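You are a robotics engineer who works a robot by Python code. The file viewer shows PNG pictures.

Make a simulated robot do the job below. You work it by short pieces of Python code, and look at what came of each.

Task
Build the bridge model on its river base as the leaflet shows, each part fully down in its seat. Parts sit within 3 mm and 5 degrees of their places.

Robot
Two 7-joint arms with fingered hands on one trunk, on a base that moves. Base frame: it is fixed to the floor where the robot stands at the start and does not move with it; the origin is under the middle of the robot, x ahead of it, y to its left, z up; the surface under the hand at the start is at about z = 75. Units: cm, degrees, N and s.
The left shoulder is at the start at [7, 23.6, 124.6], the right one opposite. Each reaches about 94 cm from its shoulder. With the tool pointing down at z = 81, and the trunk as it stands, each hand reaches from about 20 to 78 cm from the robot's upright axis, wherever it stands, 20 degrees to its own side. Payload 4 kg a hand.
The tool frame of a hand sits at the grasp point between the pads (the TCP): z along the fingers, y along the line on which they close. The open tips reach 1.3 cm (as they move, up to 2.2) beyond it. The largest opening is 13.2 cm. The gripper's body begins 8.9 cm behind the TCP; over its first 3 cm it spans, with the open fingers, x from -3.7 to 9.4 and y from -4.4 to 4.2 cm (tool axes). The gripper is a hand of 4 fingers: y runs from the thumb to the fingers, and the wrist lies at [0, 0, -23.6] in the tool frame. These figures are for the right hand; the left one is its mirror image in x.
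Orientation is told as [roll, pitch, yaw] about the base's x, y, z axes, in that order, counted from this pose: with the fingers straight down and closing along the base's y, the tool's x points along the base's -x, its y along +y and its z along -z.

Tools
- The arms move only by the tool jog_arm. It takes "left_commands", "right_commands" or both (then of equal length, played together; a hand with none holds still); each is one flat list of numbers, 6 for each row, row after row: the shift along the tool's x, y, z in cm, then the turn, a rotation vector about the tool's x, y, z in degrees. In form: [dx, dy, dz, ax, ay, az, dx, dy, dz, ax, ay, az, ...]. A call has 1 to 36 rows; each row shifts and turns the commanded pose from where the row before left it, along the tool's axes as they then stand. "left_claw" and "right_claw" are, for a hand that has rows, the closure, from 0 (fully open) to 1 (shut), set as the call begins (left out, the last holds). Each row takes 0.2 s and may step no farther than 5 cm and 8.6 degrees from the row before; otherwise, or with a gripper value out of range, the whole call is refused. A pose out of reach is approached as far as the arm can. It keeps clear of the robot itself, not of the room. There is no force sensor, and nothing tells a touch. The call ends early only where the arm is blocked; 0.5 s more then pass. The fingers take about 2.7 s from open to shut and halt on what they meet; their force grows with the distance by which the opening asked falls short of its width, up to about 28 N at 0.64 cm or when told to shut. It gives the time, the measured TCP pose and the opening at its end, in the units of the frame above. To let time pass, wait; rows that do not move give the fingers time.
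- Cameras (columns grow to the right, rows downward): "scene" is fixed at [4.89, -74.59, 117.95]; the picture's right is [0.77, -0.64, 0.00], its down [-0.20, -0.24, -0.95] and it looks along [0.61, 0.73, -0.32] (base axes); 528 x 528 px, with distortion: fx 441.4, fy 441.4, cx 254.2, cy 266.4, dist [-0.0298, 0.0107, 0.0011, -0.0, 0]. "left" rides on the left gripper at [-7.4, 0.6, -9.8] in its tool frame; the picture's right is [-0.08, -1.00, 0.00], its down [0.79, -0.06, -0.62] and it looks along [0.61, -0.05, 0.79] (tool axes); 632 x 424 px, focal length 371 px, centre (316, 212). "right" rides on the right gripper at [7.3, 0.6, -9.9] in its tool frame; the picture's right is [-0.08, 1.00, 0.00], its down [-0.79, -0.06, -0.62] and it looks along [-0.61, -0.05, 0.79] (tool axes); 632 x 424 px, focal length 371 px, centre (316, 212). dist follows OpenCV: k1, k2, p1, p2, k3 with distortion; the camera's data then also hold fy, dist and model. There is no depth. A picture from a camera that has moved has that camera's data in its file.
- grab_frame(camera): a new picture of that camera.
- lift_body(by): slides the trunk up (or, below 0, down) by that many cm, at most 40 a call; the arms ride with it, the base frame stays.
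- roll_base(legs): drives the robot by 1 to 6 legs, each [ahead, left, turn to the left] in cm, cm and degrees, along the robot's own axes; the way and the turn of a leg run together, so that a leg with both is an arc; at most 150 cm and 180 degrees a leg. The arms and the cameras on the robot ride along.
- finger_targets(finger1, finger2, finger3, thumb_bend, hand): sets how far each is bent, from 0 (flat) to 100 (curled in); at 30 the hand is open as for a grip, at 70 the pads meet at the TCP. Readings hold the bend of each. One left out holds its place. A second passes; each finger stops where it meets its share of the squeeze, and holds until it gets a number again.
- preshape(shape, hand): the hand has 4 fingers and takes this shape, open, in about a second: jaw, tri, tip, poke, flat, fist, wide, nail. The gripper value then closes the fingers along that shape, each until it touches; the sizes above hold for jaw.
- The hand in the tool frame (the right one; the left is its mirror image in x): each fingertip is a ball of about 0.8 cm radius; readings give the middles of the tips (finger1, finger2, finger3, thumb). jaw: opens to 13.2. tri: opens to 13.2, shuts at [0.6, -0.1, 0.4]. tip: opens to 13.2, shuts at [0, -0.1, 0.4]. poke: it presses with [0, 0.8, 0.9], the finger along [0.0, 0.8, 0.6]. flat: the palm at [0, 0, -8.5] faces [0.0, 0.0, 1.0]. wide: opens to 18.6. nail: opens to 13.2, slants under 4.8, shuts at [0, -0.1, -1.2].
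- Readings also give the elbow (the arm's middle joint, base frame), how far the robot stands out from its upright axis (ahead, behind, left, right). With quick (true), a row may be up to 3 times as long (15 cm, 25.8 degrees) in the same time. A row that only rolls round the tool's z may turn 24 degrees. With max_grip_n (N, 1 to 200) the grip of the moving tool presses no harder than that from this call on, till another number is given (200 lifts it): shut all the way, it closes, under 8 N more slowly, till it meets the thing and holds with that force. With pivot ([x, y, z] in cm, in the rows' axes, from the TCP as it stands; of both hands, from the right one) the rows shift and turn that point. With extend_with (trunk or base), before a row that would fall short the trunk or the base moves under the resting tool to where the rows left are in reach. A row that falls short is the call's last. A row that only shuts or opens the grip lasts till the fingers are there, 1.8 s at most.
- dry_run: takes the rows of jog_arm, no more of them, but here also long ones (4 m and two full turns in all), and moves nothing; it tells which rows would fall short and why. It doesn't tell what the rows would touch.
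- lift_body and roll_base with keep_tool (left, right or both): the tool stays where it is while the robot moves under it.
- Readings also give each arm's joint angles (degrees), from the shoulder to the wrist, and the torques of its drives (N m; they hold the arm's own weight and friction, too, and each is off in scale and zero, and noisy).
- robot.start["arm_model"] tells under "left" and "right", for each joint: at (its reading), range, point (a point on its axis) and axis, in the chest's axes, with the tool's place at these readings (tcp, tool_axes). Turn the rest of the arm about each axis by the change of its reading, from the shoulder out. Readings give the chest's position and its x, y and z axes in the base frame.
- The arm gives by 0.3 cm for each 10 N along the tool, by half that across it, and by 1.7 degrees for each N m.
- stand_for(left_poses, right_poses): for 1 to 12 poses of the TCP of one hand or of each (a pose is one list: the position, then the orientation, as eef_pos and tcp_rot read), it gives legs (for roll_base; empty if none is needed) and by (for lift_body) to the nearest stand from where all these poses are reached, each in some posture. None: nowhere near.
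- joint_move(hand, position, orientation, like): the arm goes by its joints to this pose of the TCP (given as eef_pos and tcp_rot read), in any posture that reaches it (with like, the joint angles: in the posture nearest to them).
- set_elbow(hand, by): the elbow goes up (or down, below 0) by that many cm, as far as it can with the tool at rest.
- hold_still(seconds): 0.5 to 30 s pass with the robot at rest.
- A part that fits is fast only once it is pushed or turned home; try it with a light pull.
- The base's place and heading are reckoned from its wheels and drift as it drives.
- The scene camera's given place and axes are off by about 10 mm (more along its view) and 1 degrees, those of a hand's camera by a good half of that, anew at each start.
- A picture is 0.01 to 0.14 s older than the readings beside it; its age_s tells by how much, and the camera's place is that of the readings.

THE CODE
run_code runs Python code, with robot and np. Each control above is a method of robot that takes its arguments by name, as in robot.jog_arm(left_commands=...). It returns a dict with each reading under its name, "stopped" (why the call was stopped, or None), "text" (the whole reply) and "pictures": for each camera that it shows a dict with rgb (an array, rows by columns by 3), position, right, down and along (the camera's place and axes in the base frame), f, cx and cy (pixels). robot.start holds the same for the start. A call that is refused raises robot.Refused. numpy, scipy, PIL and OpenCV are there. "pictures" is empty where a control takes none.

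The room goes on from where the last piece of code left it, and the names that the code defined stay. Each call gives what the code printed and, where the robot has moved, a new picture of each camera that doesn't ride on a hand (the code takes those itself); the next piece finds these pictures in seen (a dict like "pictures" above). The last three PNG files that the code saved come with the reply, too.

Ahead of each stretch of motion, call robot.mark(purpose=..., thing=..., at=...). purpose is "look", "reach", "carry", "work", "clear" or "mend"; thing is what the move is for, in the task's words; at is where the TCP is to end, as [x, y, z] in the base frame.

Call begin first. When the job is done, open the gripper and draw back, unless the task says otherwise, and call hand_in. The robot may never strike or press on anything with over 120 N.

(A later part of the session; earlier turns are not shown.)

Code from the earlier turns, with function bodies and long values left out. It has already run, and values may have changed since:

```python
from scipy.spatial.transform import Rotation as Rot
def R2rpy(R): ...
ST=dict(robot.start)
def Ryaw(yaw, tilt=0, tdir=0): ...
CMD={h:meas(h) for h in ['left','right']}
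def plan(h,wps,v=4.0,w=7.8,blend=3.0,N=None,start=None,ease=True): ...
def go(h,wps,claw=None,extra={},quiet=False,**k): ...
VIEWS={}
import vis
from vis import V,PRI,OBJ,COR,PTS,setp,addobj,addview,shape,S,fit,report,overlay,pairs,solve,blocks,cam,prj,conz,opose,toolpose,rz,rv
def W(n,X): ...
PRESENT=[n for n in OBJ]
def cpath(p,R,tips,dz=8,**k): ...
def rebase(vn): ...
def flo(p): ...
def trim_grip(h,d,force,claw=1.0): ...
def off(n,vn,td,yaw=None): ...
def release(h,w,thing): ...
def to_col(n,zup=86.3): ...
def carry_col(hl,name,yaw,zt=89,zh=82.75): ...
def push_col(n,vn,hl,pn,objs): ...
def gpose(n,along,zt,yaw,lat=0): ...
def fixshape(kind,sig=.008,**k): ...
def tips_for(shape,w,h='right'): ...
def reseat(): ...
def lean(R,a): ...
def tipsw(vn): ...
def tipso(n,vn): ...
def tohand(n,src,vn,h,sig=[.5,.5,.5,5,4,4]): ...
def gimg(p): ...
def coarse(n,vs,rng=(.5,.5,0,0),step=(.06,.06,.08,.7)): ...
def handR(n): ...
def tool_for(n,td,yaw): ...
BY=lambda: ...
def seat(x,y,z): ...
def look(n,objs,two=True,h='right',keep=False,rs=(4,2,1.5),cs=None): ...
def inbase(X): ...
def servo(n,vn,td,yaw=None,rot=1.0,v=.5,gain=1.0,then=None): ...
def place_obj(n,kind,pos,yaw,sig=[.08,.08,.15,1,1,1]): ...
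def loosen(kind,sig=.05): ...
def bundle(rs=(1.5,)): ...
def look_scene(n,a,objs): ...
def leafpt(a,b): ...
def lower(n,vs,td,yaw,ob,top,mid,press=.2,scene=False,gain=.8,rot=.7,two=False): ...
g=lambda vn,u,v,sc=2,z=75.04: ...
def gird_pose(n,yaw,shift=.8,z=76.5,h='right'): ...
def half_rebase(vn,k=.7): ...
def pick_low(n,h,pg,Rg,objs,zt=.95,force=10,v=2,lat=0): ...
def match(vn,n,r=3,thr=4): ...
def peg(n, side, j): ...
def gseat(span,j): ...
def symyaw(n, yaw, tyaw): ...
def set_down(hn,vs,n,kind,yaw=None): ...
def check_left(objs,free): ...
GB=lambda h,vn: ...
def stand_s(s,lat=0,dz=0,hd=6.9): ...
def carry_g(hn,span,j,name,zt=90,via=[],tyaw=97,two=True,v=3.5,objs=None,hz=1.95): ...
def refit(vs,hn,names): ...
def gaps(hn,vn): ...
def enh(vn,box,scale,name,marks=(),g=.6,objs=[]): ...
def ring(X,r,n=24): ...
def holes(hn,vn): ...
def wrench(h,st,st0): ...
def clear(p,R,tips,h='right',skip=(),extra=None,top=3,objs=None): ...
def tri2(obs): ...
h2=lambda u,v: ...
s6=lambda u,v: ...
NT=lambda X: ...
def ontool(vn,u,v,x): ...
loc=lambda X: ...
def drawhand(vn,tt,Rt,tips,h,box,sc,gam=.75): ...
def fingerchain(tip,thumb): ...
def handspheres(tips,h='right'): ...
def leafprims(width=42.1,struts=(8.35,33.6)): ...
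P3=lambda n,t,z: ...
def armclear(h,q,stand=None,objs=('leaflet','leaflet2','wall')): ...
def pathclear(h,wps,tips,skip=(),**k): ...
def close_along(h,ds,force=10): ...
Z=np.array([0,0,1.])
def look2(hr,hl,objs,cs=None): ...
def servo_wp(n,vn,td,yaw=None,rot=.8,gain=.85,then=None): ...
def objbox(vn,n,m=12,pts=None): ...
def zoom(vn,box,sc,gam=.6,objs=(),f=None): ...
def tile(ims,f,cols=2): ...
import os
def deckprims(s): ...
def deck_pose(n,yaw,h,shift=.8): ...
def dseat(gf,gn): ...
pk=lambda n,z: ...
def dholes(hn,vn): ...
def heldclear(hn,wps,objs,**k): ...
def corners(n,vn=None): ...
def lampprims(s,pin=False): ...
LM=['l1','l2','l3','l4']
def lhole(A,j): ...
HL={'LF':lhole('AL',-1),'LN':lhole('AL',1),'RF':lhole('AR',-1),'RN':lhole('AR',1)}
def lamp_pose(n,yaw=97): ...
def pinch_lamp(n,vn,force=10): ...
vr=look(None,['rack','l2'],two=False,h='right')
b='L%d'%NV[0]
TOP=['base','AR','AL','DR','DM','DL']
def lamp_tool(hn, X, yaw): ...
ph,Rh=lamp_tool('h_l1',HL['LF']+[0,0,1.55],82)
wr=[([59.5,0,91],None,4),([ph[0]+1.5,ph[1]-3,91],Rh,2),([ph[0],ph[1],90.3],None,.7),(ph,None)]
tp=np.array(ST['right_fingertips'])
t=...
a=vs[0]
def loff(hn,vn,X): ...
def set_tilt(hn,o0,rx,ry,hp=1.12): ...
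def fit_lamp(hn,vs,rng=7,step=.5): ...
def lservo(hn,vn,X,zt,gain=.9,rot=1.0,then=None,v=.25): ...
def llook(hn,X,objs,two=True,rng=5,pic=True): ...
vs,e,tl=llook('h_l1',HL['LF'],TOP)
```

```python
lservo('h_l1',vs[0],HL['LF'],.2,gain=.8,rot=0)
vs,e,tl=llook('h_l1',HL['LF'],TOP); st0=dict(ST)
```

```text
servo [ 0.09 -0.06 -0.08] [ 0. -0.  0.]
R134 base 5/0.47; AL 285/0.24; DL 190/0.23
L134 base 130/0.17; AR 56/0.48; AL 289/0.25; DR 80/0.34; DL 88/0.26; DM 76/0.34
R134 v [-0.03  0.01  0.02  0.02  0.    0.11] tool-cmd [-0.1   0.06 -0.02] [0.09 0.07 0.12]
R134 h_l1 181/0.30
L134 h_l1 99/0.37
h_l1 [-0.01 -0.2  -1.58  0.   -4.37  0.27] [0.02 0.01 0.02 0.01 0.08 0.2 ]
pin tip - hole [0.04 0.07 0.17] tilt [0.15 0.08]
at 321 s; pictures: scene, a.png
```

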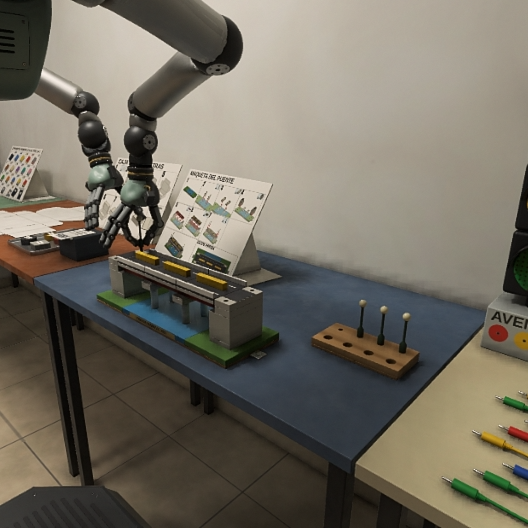

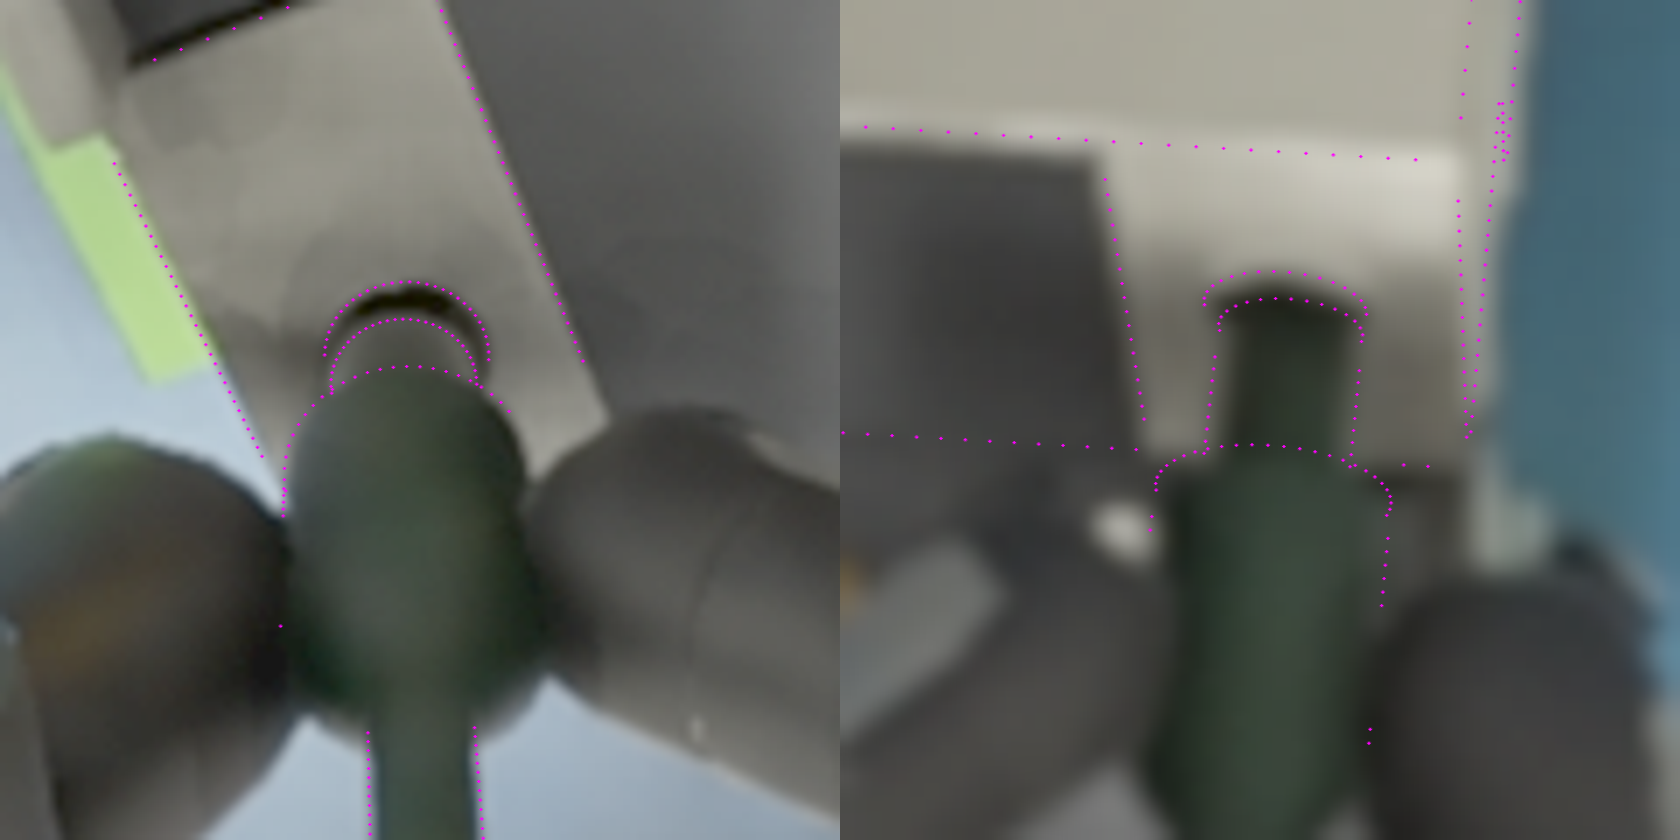

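```python
lservo('h_l1',vs[0],HL['LF'],.17,gain=.9,rot=0,then=-.5,v=.2)
vs,e,tl=llook('h_l1',HL['LF'],TOP); print(wrench('right',ST,st0))
```

```text
servo [-0.04 -0.07 -0.  ] [ 0. -0.  0.]
R135 base 4/0.55; AL 255/0.27; DL 212/0.23
L135 base 126/0.17; AR 58/0.50; AL 283/0.26; DR 78/0.42; DL 87/0.24; DM 81/0.35
R135 v [ 0.12  0.03 -0.02  0.01 -0.06  0.07] tool-cmd [-0.12  0.   -0.02] [0.09 0.05 0.13]
R135 h_l1 159/0.17
L135 h_l1 100/0.22
h_l1 [-0.   -0.18 -1.53  0.   -4.14 -0.5 ] [0.03 0.01 0.01 0.01 0.08 0.26]
pin tip - hole [-0.02 -0.03 -0.28] tilt [ 0.28 -0.71]
(array([-0.36, -0.11, -0.13]), array([-0.24, -1.2 , -0.2 ,  0.28, -0.09, -0.01, -0.04]))
at 322 s; pictures: scene, a.png
```

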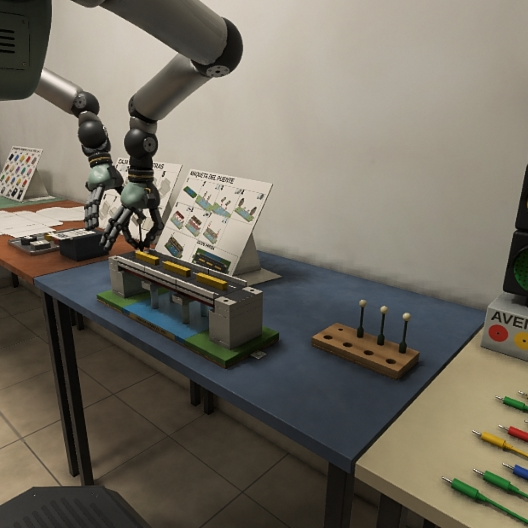

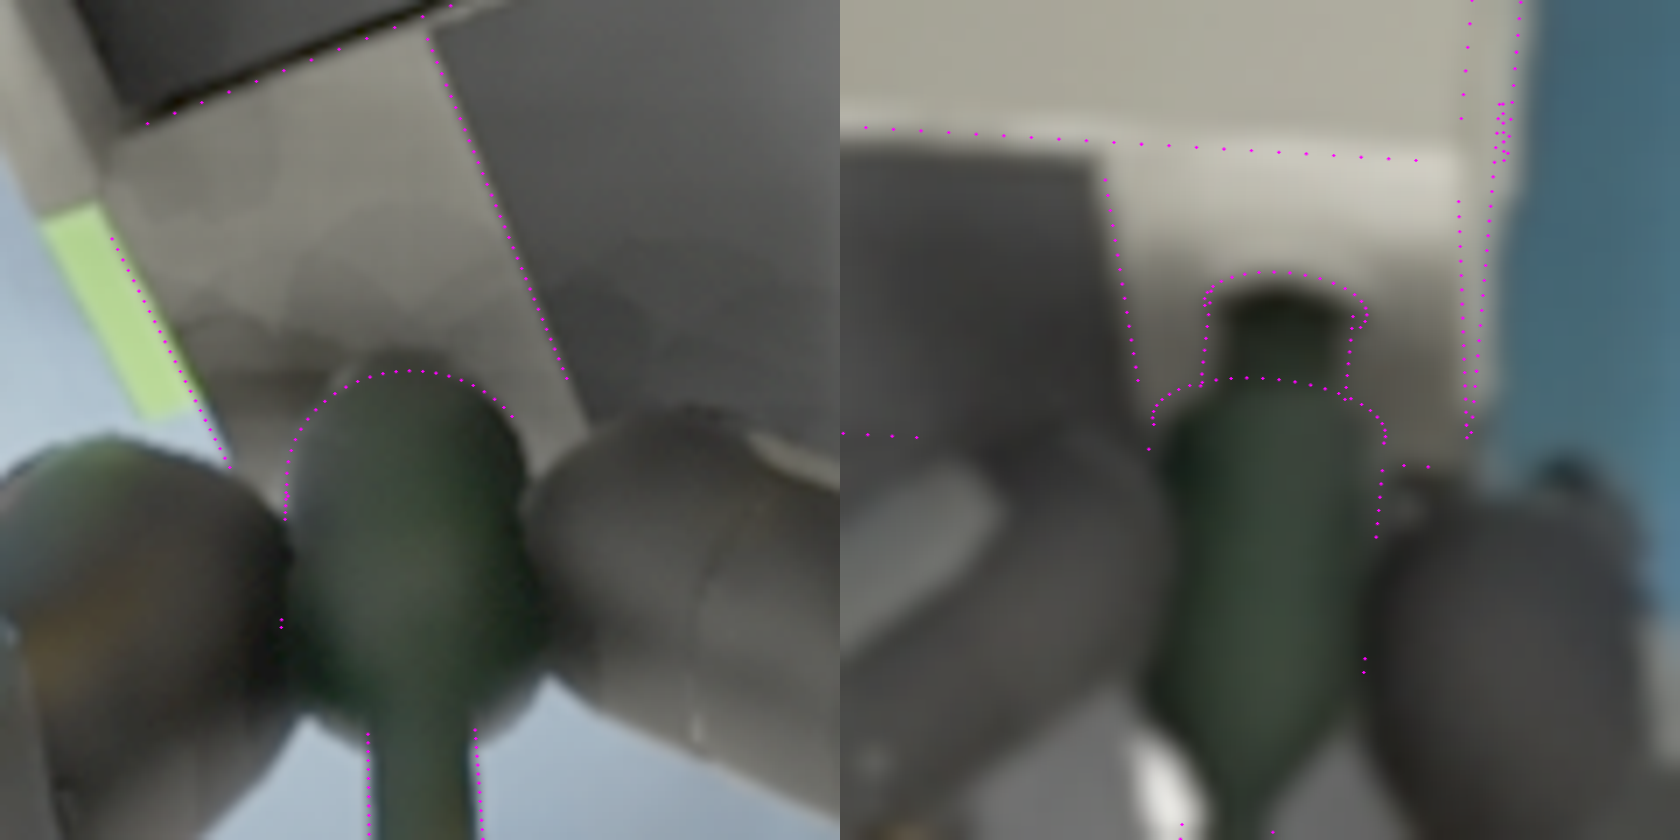

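```python
robot.mark(purpose="work",thing="first lamp: press home",at=flo(CMD['right'][0]-[0,0,.75]))
go('right',[(CMD['right'][0]+[0,0,-(1.0+e[2]+.1)],None)],v=.3,quiet=True)
vs,e,tl=llook('h_l1',HL['LF'],TOP); print(wrench('right',ST,st0))
```

```text
R136 base 1/0.98; AL 249/0.27; DL 224/0.27
L136 base 122/0.15; AR 67/0.45; AL 260/0.27; DR 64/0.42; DL 85/0.29; DM 89/0.32
R136 v [ 0.05  0.06  0.04 -0.    0.01  0.14] tool-cmd [-0.11  0.04  0.01] [0.1  0.08 0.14]
R136 h_l1 164/0.19
L136 h_l1 92/0.31
h_l1 [-0.05 -0.18 -1.48  0.   -4.43  0.29] [0.02 0.01 0.01 0.01 0.11 0.19]
pin tip - hole [-0.02 -0.05 -1.01] tilt [0.11 0.1 ]
(array([-0.28,  0.17, -1.18]), array([-0.79, -0.58, -0.14,  0.6 ,  0.01, -0.1 ,  0.04]))
at 323 s; pictures: scene, a.png
```

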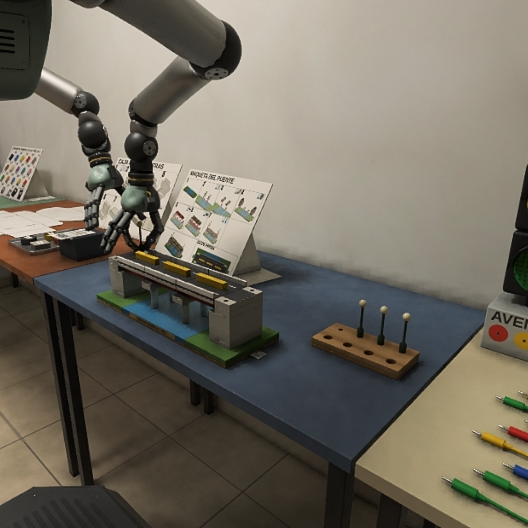

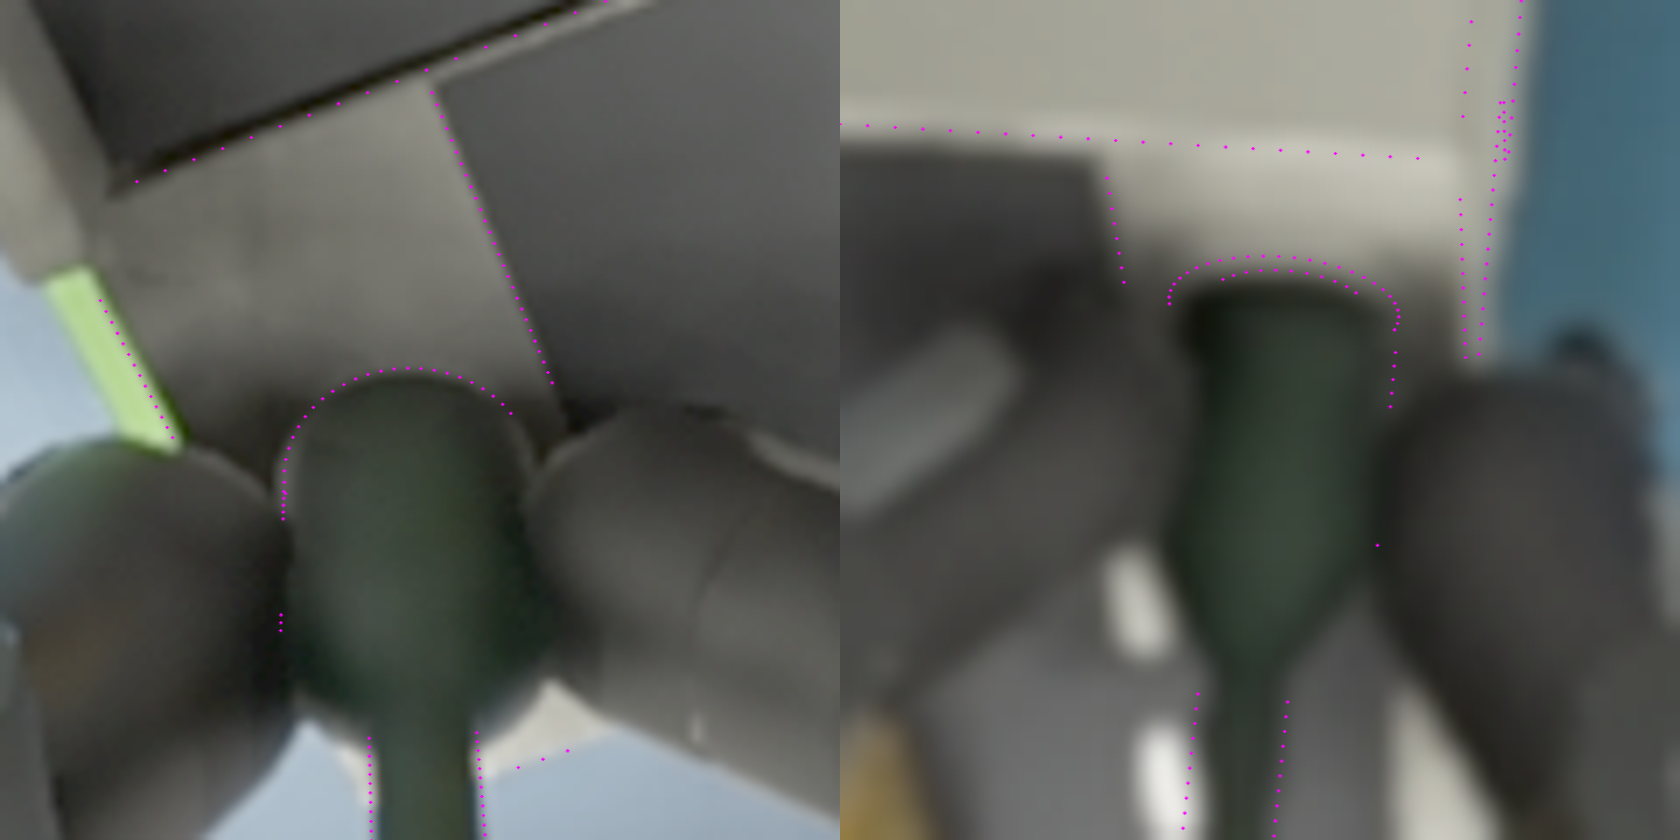

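```python
addobj('h_ref','lamph',[0,-.17,-1.58,0,-4.0,0],[],fix=[.06,.1,.04,1e-2,4,4],hand='right')
release('right',2.7,'first lamp'); PRESENT.append('LLF')
c,Rc=CMD['right']; p2,R2_=lamp_tool('h_ref',W('l2',[0,0,0]),97); print(p2,R2rpy(R2_))
w0=[(c+[0,0,1.8],None,1),(c+Rc[:,0]*4.5+[0,0,3.5],None)]
tpo=tips_for('tip',2.7,'right'); print(pathclear('right',w0,tpo,v=2))
go('right',w0,v=2)
vs=look(None,TOP,two=True,h='right'); OBJ['LLF']['views']=list(vs); PRI['o_LLF']=(V['o_LLF'].copy(),np.array([.1,.1,.2,1e-2,3,3]))
fit(pairs(vs,['LLF']),['o_LLF'],rs=(4,3,2,1.5)); report(pairs(vs,['LLF'])); print('lamp - hole',W('LLF',[0,0,0])-HL['LF'],V['o_LLF'][4:])
overlay(vs[0],'a.png',None,1.6)
wr=[([57,5,91.5],None,5),([p2[0]-2,p2[1]+5,90.5],R2_,3),(p2+[0,0,8.6],R2_)]
print(pathclear('right',wr,tpo),cpath(p2,R2_,tpo,dz=8.6)); print(robot.dry_run(right_commands=plan('right',wr+[(p2,None)])[0].ravel().tolist())['text'])
```

```text
right pos [51.66 21.82 87.3 ] rot [ 4.5 -0.1 81.9] w 2.71 | err [-0.06  0.01 -0.08] [ 0.03  0.08 -0.07] q [  76.   -5. -110.   82.  -68.   -7.   12.] elb [ 55.  -5. 129.] t 324.6
[[2.33, 10.22, -1.18], [0.04, 2.17, 0.43], [-2.32, 10.25, -1.24], [0.01, -2.44, 0.31]] [1.0, 62.0, 2.0, 61.0]
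[ 71.6  -29.96  78.49] [ 4.  0. 97.]
(5, [('AL', (0.67, 0)), ('LLF', (0.68, 0)), ('DL', (1.02, 0)), ('GLF', (2.9, 0)), ('GLN', (4.17, 0))])
right pos [51.09 17.27 90.77] rot [ 4.4 -0.3 81.9] w 2.71 | err [-0.   -0.08 -0.11] [ 0.21 -0.05 -0.07] q [  79.    4. -108.   96.  -71.   -9.   16.] elb [ 57. -10. 131.] t 326.0
L137 base 156/0.12; AR 29/0.24; AL 295/0.24; DR 38/0.50; DL 227/0.31; DM 55/0.26
R137 AL 148/0.13; DL 438/0.23
R137 v [ 0.06  0.02  0.05  0.02 -0.03  0.06] tool-cmd [-0.05  0.   -0.  ] [0.22 0.   0.04]
R137 LLF 157/0.17
L137 LLF 104/0.46
lamp - hole [-0.05 -0.06  0.03] [ 0.39 -0.03]
(15, [('l2', (1.76, 14)), ('DL', (2.27, 0)), ('DM', (3.24, 3)), ('DR', (3.6, 5)), ('l3', (3.91, 14))]) [('rack', 0.11), ('l2', 0.58), ('table', 1.97)]
every row is in reach
right fingertips at the last pose, as now bent (base frame): [[61.8, -33.5, 80.3], [69.4, -30.3, 78.1], [61.2, -28.9, 80.4], [73.8, -29.7, 78.0]]
at 326 s; pictures: scene, a.png
```

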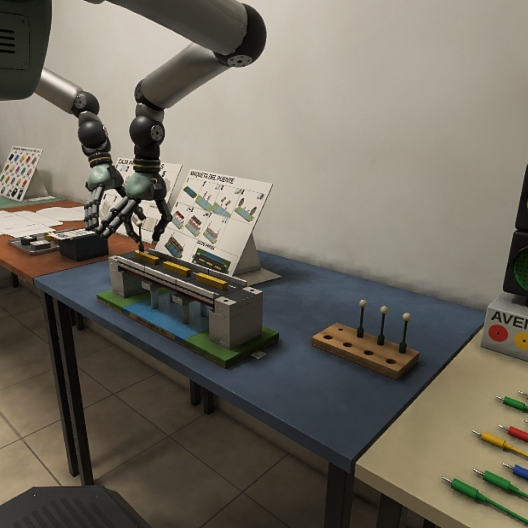

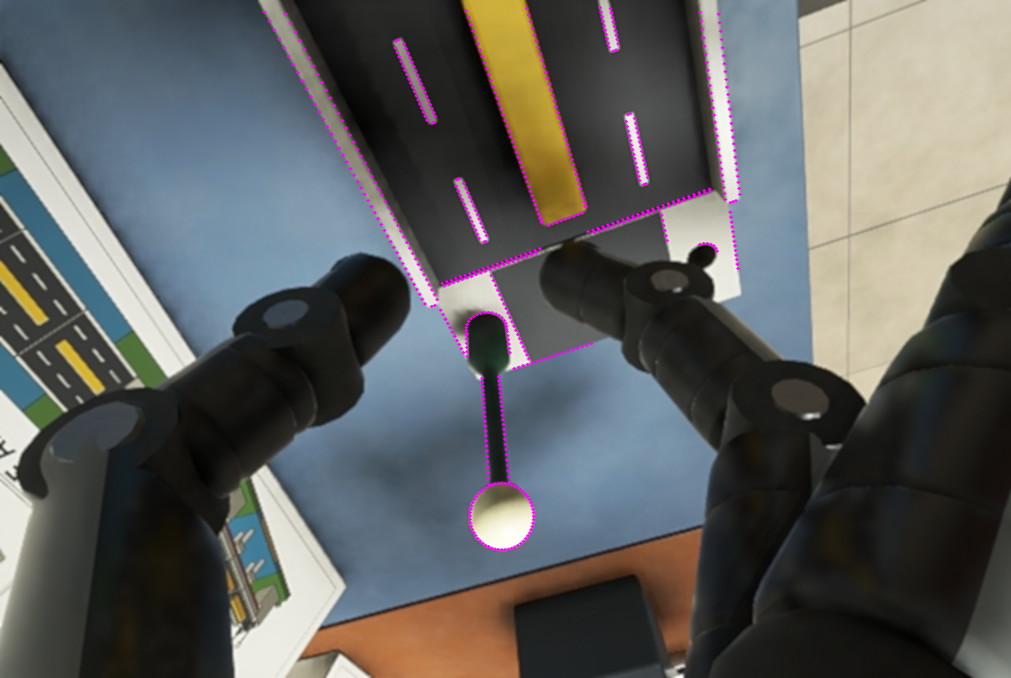

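```python
V['o_h_ref'][2]=-1.62
def reach_lamp(n,wr,name):
    global vr
    p,R=lamp_tool('h_ref',W(n,[0,0,0]),97); robot.mark(purpose="reach",thing=name,at=flo(p))
    go('right',wr,v=4)
    objs=['rack']+[m for m in LM if m in PRESENT]
    vr=look(None,objs,two=False,h='right'); half_rebase(vr[0],.7); T=tipso(n,vr[0]); print(T[[1,3]])
    assert np.abs((T[1,:2]+T[3,:2])/2).max()<.5
    go('right',[(p+[0,0,6],R,1),(p+[0,0,.08],None)],v=2.2)
    vr=look(None,objs,two=False,h='right'); print(tipso(n,vr[0])[[1,3]],ST['right_width'])
    overlay(vr[0],'a.png',None,1.6)
reach_lamp('l2',wr,'second lamp')
```

```text
right pos [ 71.45 -30.02  87.05] rot [ 4.1  0.2 96.6] w 2.71 | err [-0.15 -0.06 -0.04] [-0.21  0.08 -0.4 ] q [  85.   49. -124.   70.  -57.   10.  -65.] elb [ 50. -36. 135.] t 329.9
R138 rack 90/0.07; l2 117/0.18; l3 50/0.18
R138 v [ 0.09 -0.   -0.07 -0.01 -0.06  0.01] tool-cmd [-0.07 -0.07 -0.08] [-0.2   0.03 -0.31]
[[-2.3  -0.38  9.83]
 [ 2.27  0.19  9.63]]
right pos [ 71.39 -29.83  78.65] rot [ 3.7 -0.1 97.1] w 2.71 | err [-0.21  0.13  0.04] [ 0.14 -0.29  0.1 ] q [  73.   41. -124.   56.  -48.   13.  -67.] elb [ 52. -32. 129.] t 331.7
R139 rack 82/0.07; l2 147/0.23; l3 89/0.41
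R139 v [ 0.14 -0.02  0.01  0.01 -0.01 -0.01] tool-cmd [-0.09  0.13  0.05] [ 0.17 -0.21  0.16]
[[-2.32 -0.19  1.48]
 [ 2.25  0.41  1.29]] 2.71
at 332 s; pictures: scene, a.png
```

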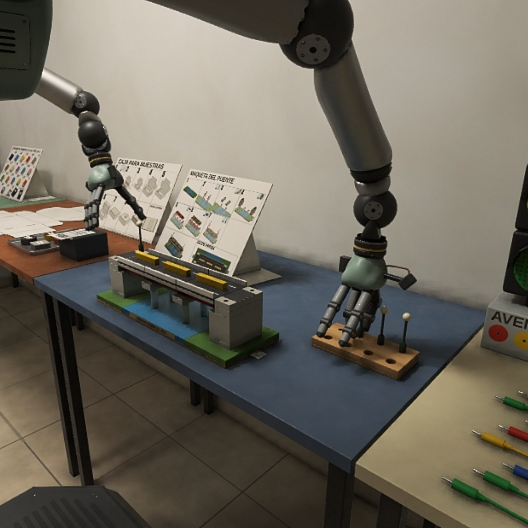

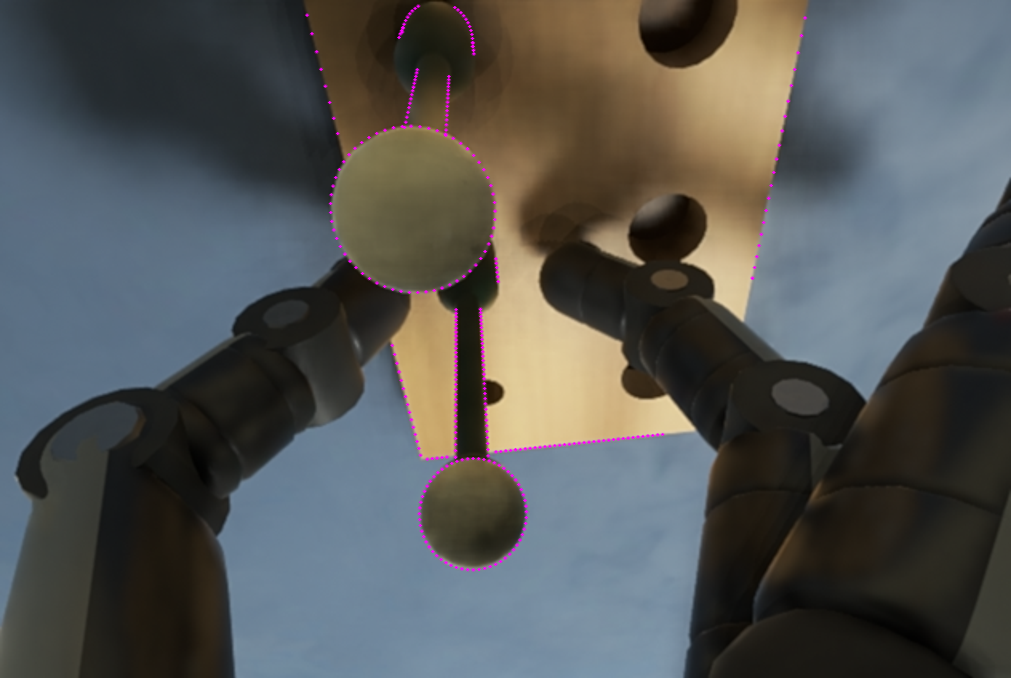

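```python
def take_lamp(n):
    hn='h_'+n; t,R=toolpose(vr[0]); d=W(n,[0,0,0])-(t+R@np.array([0,-.17,1.58])); print('trim',d); assert np.abs(d).max()<.45
    trim_grip('right',d*.9,10); PRESENT.remove(n)
    addobj(hn,'lamph',[0,-.17,-1.58,0,-4,0],[],fix=[.06,.1,.05,1e-2,4,4],hand='right')
    vs=look(None,['rack']+[m for m in LM if m in PRESENT],two=False,h='right'); t,R=toolpose(vs[0]); X=R.T@(W(n,[0,0,0])-t); print('foot in tool',X)
    V['o_'+hn][:3]=vis.FLIP@X; V['o_'+hn][1]=-.17; PRI['o_'+hn][0][:]=V['o_'+hn]; overlay(vs[0],'a.png',(150,60,450,390),2.5,objs=[hn])
    return hn
hn=take_lamp('l2'); c=CMD['right'][0]; tp=np.array([[2.3,8,.4],[0,1.1,.55],[-2.3,7.8,.4],[0,-1.5,.3]])
for yaw in (65,70,75,80):
    ph,Rh=lamp_tool(hn,HL['LN']+[0,0,1.55],yaw); print(yaw,cpath(ph-[0,0,1.55],Rh,tp,dz=2.5,objs=['DL','LLF']),cpath(ph-[0,0,1.55],Rh,tpo,dz=2.5,objs=['DL','LLF']))
ph,Rh=lamp_tool(hn,HL['LN']+[0,0,1.55],72)
wr=[(c+[0,0,5],None,3),([68,-20,90],Ryaw(92),4),([54,2,91.8],Rh,4),([ph[0]+.8,ph[1]-5,91.2],None,2),([ph[0],ph[1],90.5],None,.7),(ph,None)]
print(pathclear('right',wr,tp)); print(robot.dry_run(right_commands=plan('right',wr+[(ph-[0,0,1.7],None),(ph+[0,0,.3],None),(ph+Rh[:,0]*4.5+[0,0,2],None)])[0].ravel().tolist())['text'])
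```

```text
trim [ 0.08 -0.13 -0.17]
right pos [ 71.54 -30.05  78.57] rot [ 3.7 -0.1 97.1] w 0.92 | err [-0.14  0.03  0.11] [ 0.14 -0.29  0.1 ] q [  73.   41. -124.   56.  -48.   13.  -67.] elb [ 52. -32. 129.] t 332.6
[[2.29, 10.13, -1.13], [0.04, 1.1, 0.54], [-2.32, 10.25, -1.24], [0.01, -1.73, 0.37]] [2.0, 68.0, 1.0, 66.0]
R140 rack 85/0.06; l3 105/0.38
R140 v [0.08 0.06 0.01 0.03 0.07 0.04] tool-cmd [-0.05  0.12  0.07] [ 0.17 -0.2   0.21]
foot in tool [ 0.   -0.14  1.62]
65 [('DL', 0.88), ('LLF', 1.91), ('table', 11.16)] [('DL', 0.48), ('LLF', 1.9), ('table', 11.03)]
70 [('DL', 0.96), ('LLF', 1.39), ('table', 11.16)] [('DL', 0.6), ('LLF', 1.39), ('table', 11.03)]
75 [('LLF', 0.85), ('DL', 1.05), ('table', 11.16)] [('DL', 0.73), ('LLF', 0.84), ('table', 11.03)]
80 [('LLF', 0.32), ('DL', 1.15), ('table', 11.16)] [('LLF', 0.28), ('DL', 0.87), ('table', 11.03)]
(18, [('rack', (1.17, 0)), ('LLF', (1.18, 17)), ('AL', (1.83, 17)), ('DL', (2.02, 17)), ('DR', (2.34, 6))])
every row is in reach
right fingertips at the last pose, as now bent (base frame): [[33.0, 17.5, 93.1], [42.0, 17.0, 90.7], [34.3, 21.9, 93.2], [44.8, 16.1, 90.7]]
at 333 s; pictures: scene, a.png
```

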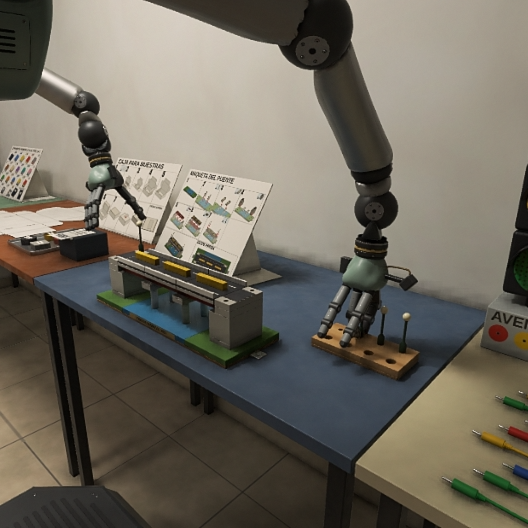

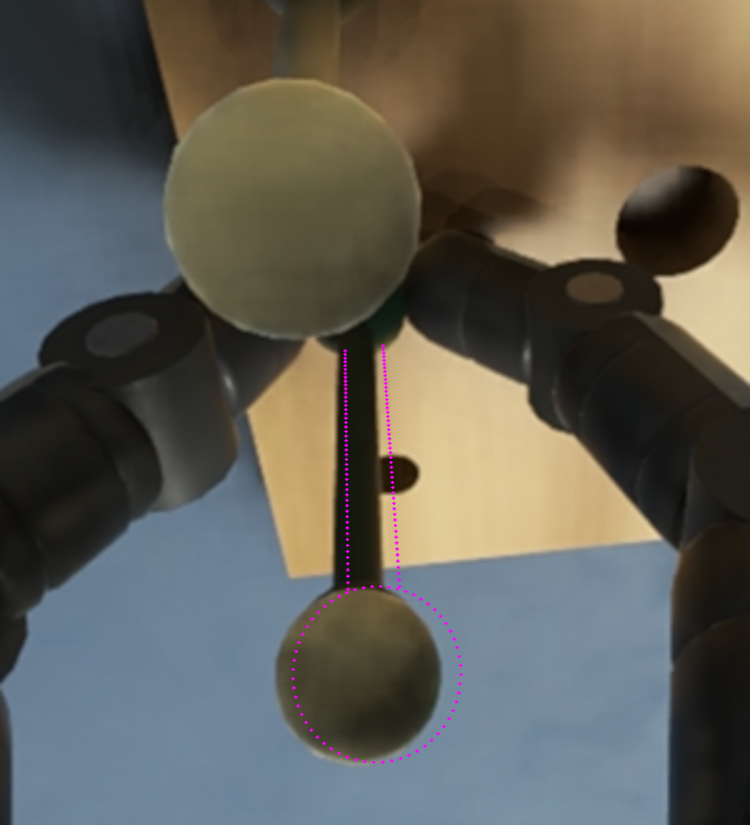

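```python
def carry_lamp(hn,key,wr,name,objs,two=True):
    robot.mark(purpose="carry",thing=name,at=flo(HL[key]+[0,0,1.58])); c=CMD['right'][0]
    go('right',[(c+[0,0,1.8],None)],v=.6,quiet=True); print(ST['right_width'],ST['right_fingertips'])
    go('right',wr,v=3.6)
    return llook(hn,HL[key],objs,two=two,rng=7)
vs,e,tl=carry_lamp(hn,'LN',wr,'second lamp',TOP+['LLF'])
```

```text
0.79 [[2.29, 8.49, 0.03], [0.0, 1.02, 0.48], [-2.36, 8.83, -0.04], [-0.03, -1.61, 0.38]]
right pos [44.64 21.02 89.26] rot [ 4.  -0.3 72. ] w 0.79 | err [-0.05  0.06  0.16] [ 0.29 -0.09 -0.  ] q [  78.   -5. -112.   98.  -68.  -11.   37.] elb [ 56.  -5. 130.] t 339.1
R141 base 22/0.14; AL 234/0.25; DL 448/0.24
L141 base 156/0.16; AR 56/0.72; AL 271/0.23; DR 37/0.43; DL 157/0.26; DM 66/0.33; LLF 102/0.36
R141 v [ 0.03 -0.16  0.04 -0.07  0.02  0.13] tool-cmd [-0.15 -0.06  0.17] [ 0.17 -0.05  0.24]
R141 h_l2 182/0.20
L141 h_l2 37/0.44
h_l2 [-0.03 -0.29 -1.61  0.   -4.69  0.24] [0.01 0.01 0.02 0.01 0.07 0.18]
pin tip - hole [-0.03 -0.12  0.72] tilt [-0.63  0.27]
at 339 s; pictures: scene, a.png
```

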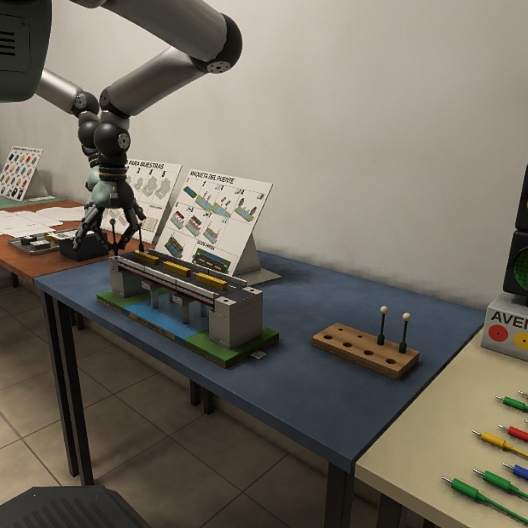

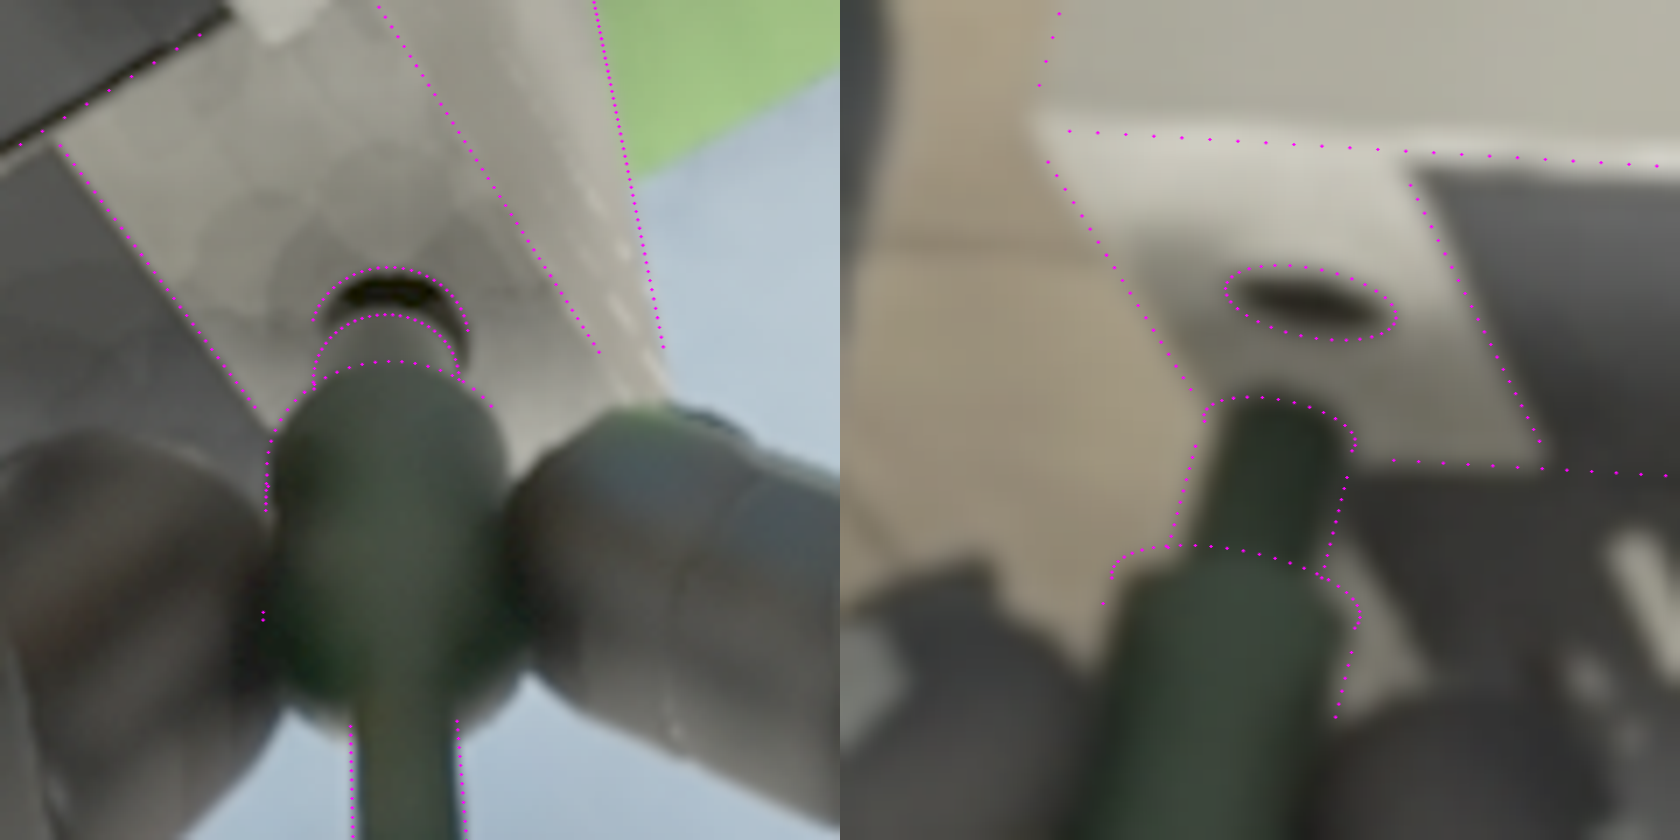

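```python
OB=TOP+['LLF']
lservo(hn,vs[0],HL['LN'],.2,gain=.85,rot=.7)
vs,e,tl=llook(hn,HL['LN'],OB); st0=dict(ST)
```

```text
servo [ 0.02  0.1  -0.53] [ 0.19  0.44 -0.  ]
R142 base 22/0.24; AL 233/0.25; DL 431/0.27
L142 base 155/0.18; AR 54/0.67; AL 268/0.26; DR 38/0.41; DL 149/0.33; DM 57/0.35; LLF 102/0.38
R142 v [ 0.05  0.03  0.03 -0.02  0.04  0.13] tool-cmd [-0.13 -0.04  0.23] [ 0.21 -0.03  0.25]
R142 h_l2 176/0.19
L142 h_l2 32/0.15
h_l2 [-0.05 -0.29 -1.59  0.   -4.75  0.18] [0.02 0.01 0.02 0.01 0.08 0.19]
pin tip - hole [ 0.01 -0.01  0.28] tilt [-0.23  0.  ]
at 340 s; pictures: scene, a.png
```

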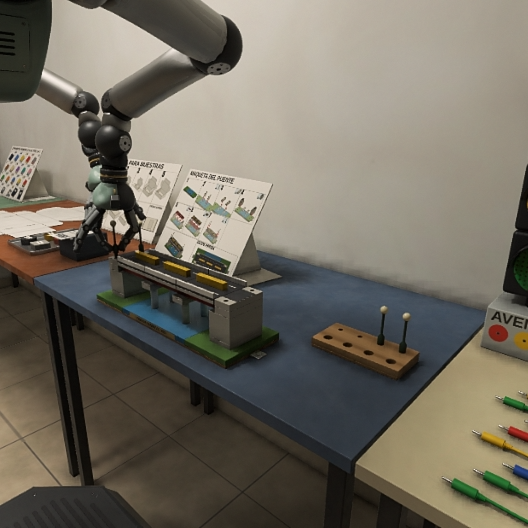

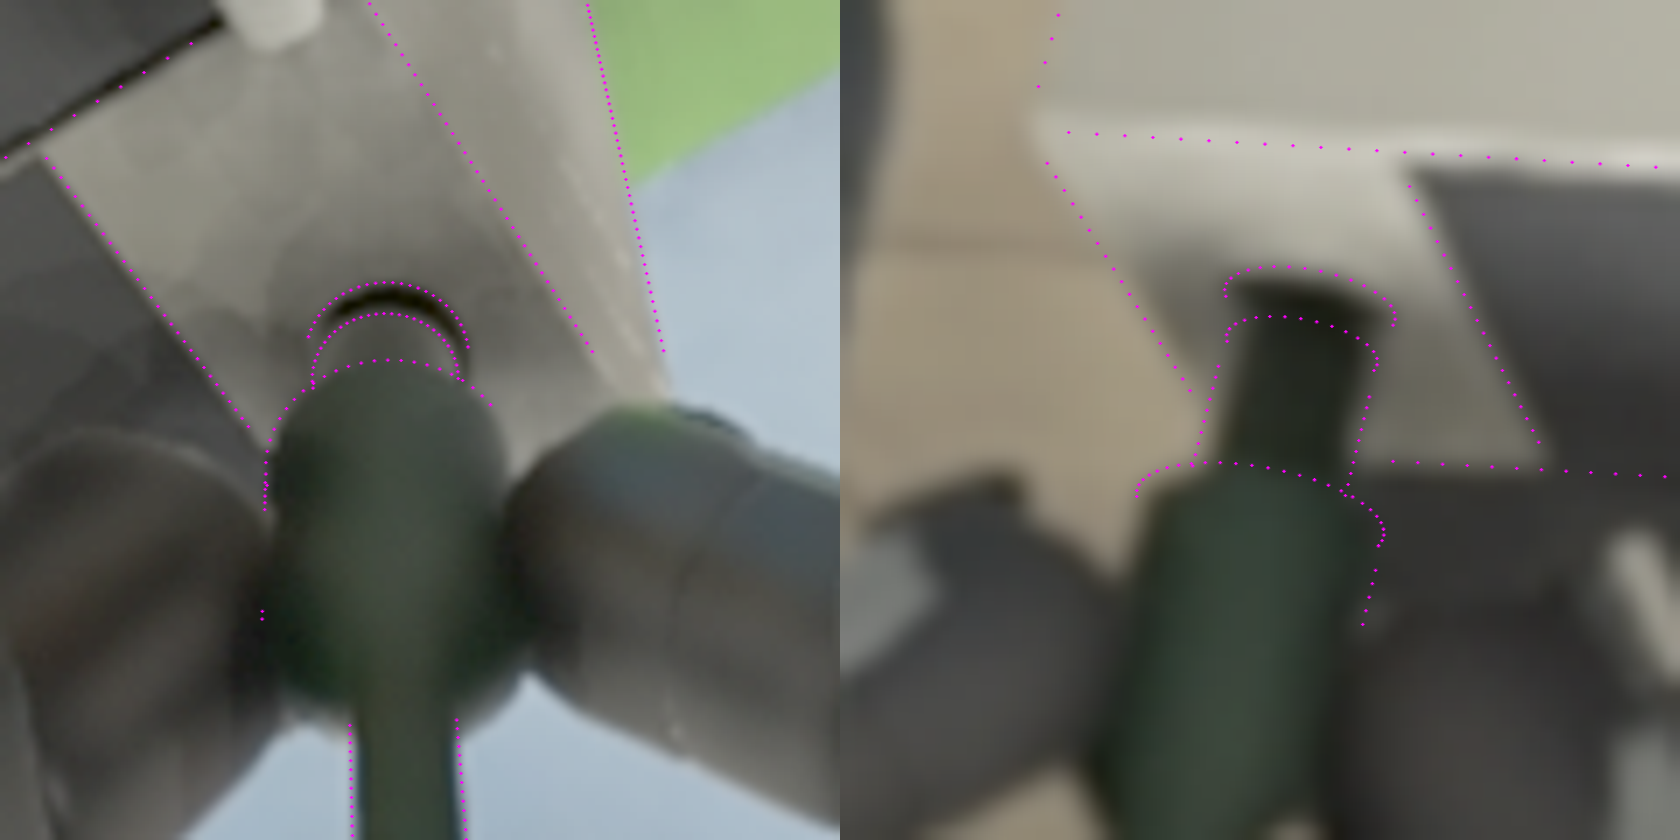

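```python
def enter_press(hn,key,objs,name,two=True):
    global vs,e,tl
    lservo(hn,vs[0],HL[key],e[2],gain=.8 if np.hypot(*e[:2])>.035 else 0,rot=0,then=-(e[2]+.35),v=.2)
    vs,e,tl=llook(hn,HL[key],objs,two=two); print(wrench('right',ST,st0))
    if e[2]>-.17 or np.abs(tl).max()>2.5: print('NOT ENTERED'); return False
    robot.mark(purpose="work",thing=name+": press home",at=flo(CMD['right'][0]-[0,0,1+e[2]]))
    go('right',[(CMD['right'][0]+[0,0,-(1.0+e[2]+.1)],None)],v=.3,quiet=True)
    vs,e,tl=llook(hn,HL[key],objs,two=two); print(wrench('right',ST,st0)); return e[2]<-.92
print(enter_press(hn,'LN',OB,'second lamp'))
```

```text
servo [-0.  0.  0.] [ 0.  0. -0.]
R143 base 22/0.28; AL 215/0.24; DL 420/0.25
L143 base 155/0.18; AR 54/0.62; AL 261/0.26; DR 41/0.41; DL 129/0.36; DM 51/0.37; LLF 103/0.43
R143 v [-0.03 -0.02  0.04 -0.02  0.03  0.1 ] tool-cmd [-0.16 -0.08  0.22] [ 0.18 -0.01  0.2 ]
R143 h_l2 148/0.18
L143 h_l2 34/0.11
h_l2 [-0.02 -0.29 -1.57  0.   -4.66 -0.5 ] [0.04 0.01 0.02 0.01 0.1  0.46]
pin tip - hole [-0.02 -0.02 -0.34] tilt [-0.35 -0.65]
(array([-0.4 , -0.24,  0.48]), array([ 0.25,  0.08, -0.24,  0.52, -0.01,  0.1 , -0.06]))
R144 base 22/0.19; AL 213/0.26; DL 409/0.27
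L144 base 154/0.20; AR 55/0.64; AL 242/0.30; DR 41/0.43; DL 129/0.29; DM 53/0.39; LLF 103/0.42
R144 v [ 0.1  -0.01 -0.02  0.02  0.06  0.11] tool-cmd [-0.16 -0.02  0.31] [ 0.26 -0.06  0.21]
R144 h_l2 147/0.20
L144 h_l2 41/0.10
h_l2 [-0.04 -0.28 -1.58  0.   -4.58 -0.29] [0.02 0.01 0.02 0.01 0.11 0.3 ]
pin tip - hole [-0.02  0.02 -1.02] tilt [-0.25 -0.55]
(array([-0.84, -0.27, -1.62]), array([-0.67,  0.88, -0.74,  0.76,  0.03,  0.16,  0.02]))
True
at 342 s; pictures: scene, a.png
```

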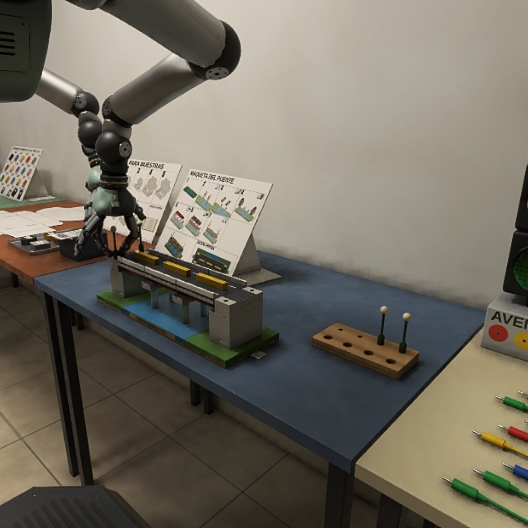

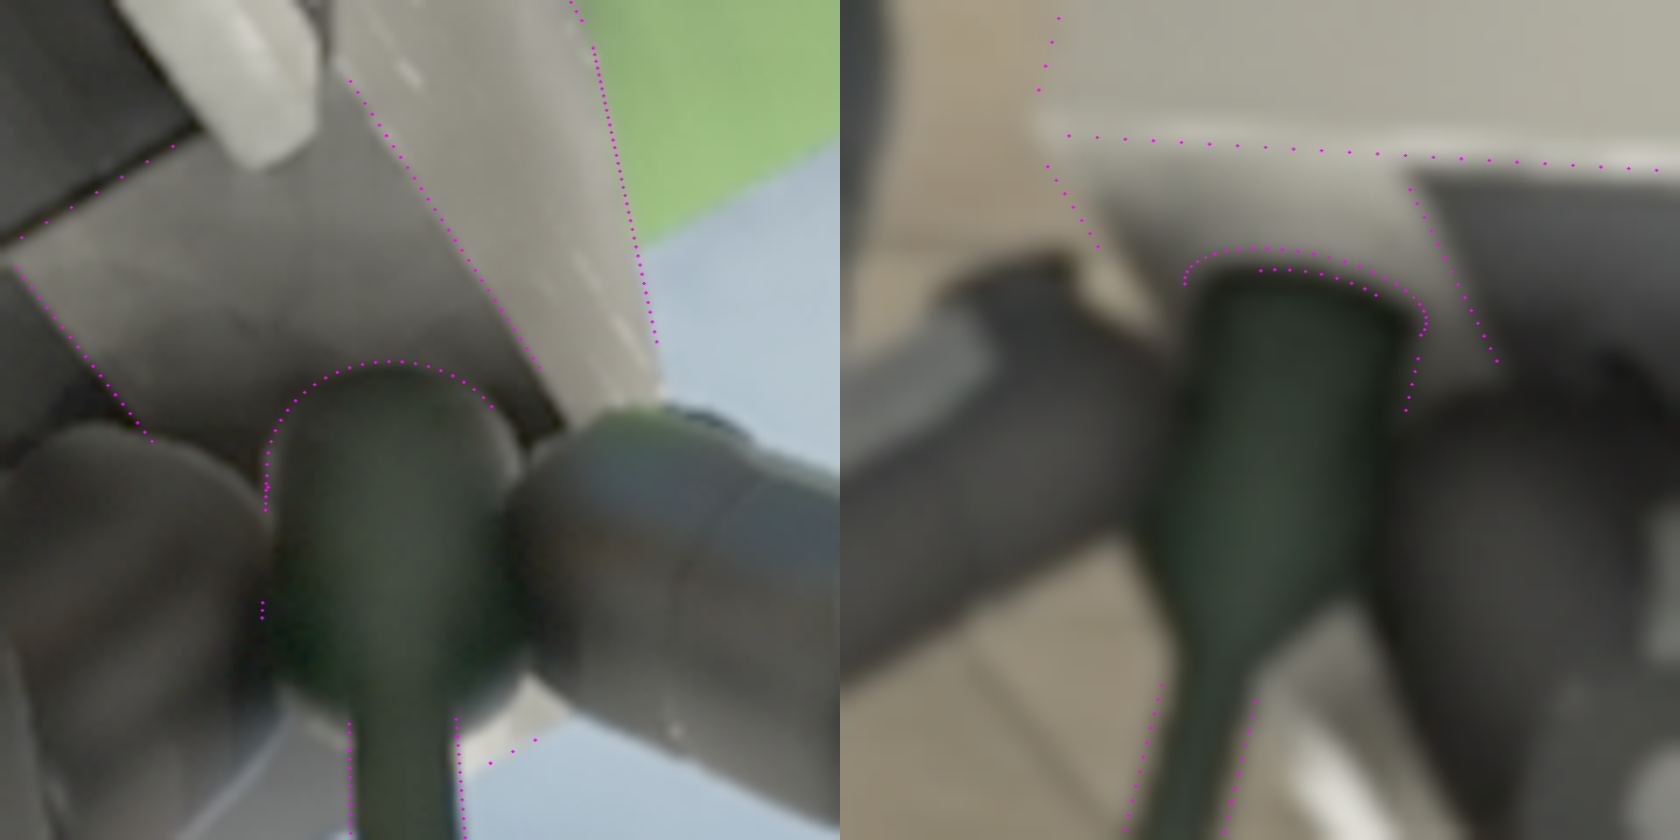

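```python
def leave_lamp(key,name,objs,w0=None,two=True):
    global vs
    n='L'+key; c,Rc=CMD['right']; w0=w0 or [(c+[0,0,1.8],None,1),(c+Rc[:,0]*4.5+[0,0,3.5],None)]
    PRESENT.append(n); pc=pathclear('right',w0,tpo,v=2); print(pc); assert pc[1][0][1][0]>0.0
    assert 'every row' in robot.dry_run(right_commands=plan('right',w0,v=2)[0].ravel().tolist())['text']
    release('right',2.7,name); go('right',w0,v=2)
    vs=look(None,objs,two=two,h='right'); OBJ[n]['views']=list(vs); PRI['o_'+n]=(V['o_'+n].copy(),np.array([.1,.1,.2,1e-2,3,3]))
    fit(pairs(vs,[n]),['o_'+n],rs=(4,3,2,1.5)); report(pairs(vs,[n])); print('lamp - hole',W(n,[0,0,0])-HL[key],V['o_'+n][4:]); overlay(vs[0],'b.png',None,1.6)
leave_lamp('LN','second lamp',OB); OB=OB+['LLN']
p3,R3_=lamp_tool('h_ref',W('l3',[0,0,0]),97)
wr=[([50,5,91.7],Ryaw(78),5),([p3[0]-3,p3[1]+6,90.5],R3_,3),(p3+[0,0,8.6],R3_)]
pc=pathclear('right',wr,tpo); print(pc); t=robot.dry_run(right_commands=plan('right',wr+[(p3,None)])[0].ravel().tolist())['text']; print(t)
```

```text
(5, [('AL', (0.19, 0)), ('LLN', (0.66, 0)), ('DL', (0.74, 0)), ('LLF', (1.1, 0)), ('GLN', (1.68, 0))])
right pos [44.69 21.   87.77] rot [ 4.  -0.3 72. ] w 2.9 | err [-0.05 -0.06  0.58] [ 0.1  -0.53 -0.  ] q [  77.   -5. -113.   95.  -66.  -12.   35.] elb [ 55.  -4. 129.] t 345.3
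[[2.29, 10.34, -1.19], [-0.01, 2.16, 0.45], [-2.31, 10.0, -0.91], [-0.04, -2.72, 0.41]] [1.0, 62.0, 3.0, 60.0]
right pos [43.28 16.81 90.95] rot [ 4.4 -0.3 72.1] w 2.57 | err [-0.07  0.03  0.26] [ 0.22 -0.15  0.1 ] q [  80.    1. -112.  108.  -69.  -14.   40.] elb [ 57.  -8. 132.] t 346.8
R145 base 33/0.22; AL 200/0.21; DL 590/0.23; LLF 87/0.34
L145 base 154/0.16; AR 71/0.39; AL 271/0.24; DR 67/0.42; DL 200/0.30; DM 104/0.27; LLF 94/0.43
R145 v [ 0.01  0.    0.01 -0.01  0.04  0.04] tool-cmd [-0.18 -0.02  0.23] [ 0.27 -0.08  0.18]
R145 LLN 156/0.15
L145 LLN 53/0.15
lamp - hole [-0.02  0.02  0.02] [ 0.33 -0.05]
(17, [('l3', (1.79, 16)), ('DL', (2.29, 1)), ('DM', (2.7, 5)), ('DR', (2.81, 6)), ('l4', (3.92, 16))])
every row is in reach
right fingertips at the last pose, as now bent (base frame): [[62.2, -37.9, 80.5], [69.9, -34.6, 78.3], [61.9, -33.3, 80.2], [74.3, -34.0, 78.1]]
at 347 s; pictures: scene, b.png
```

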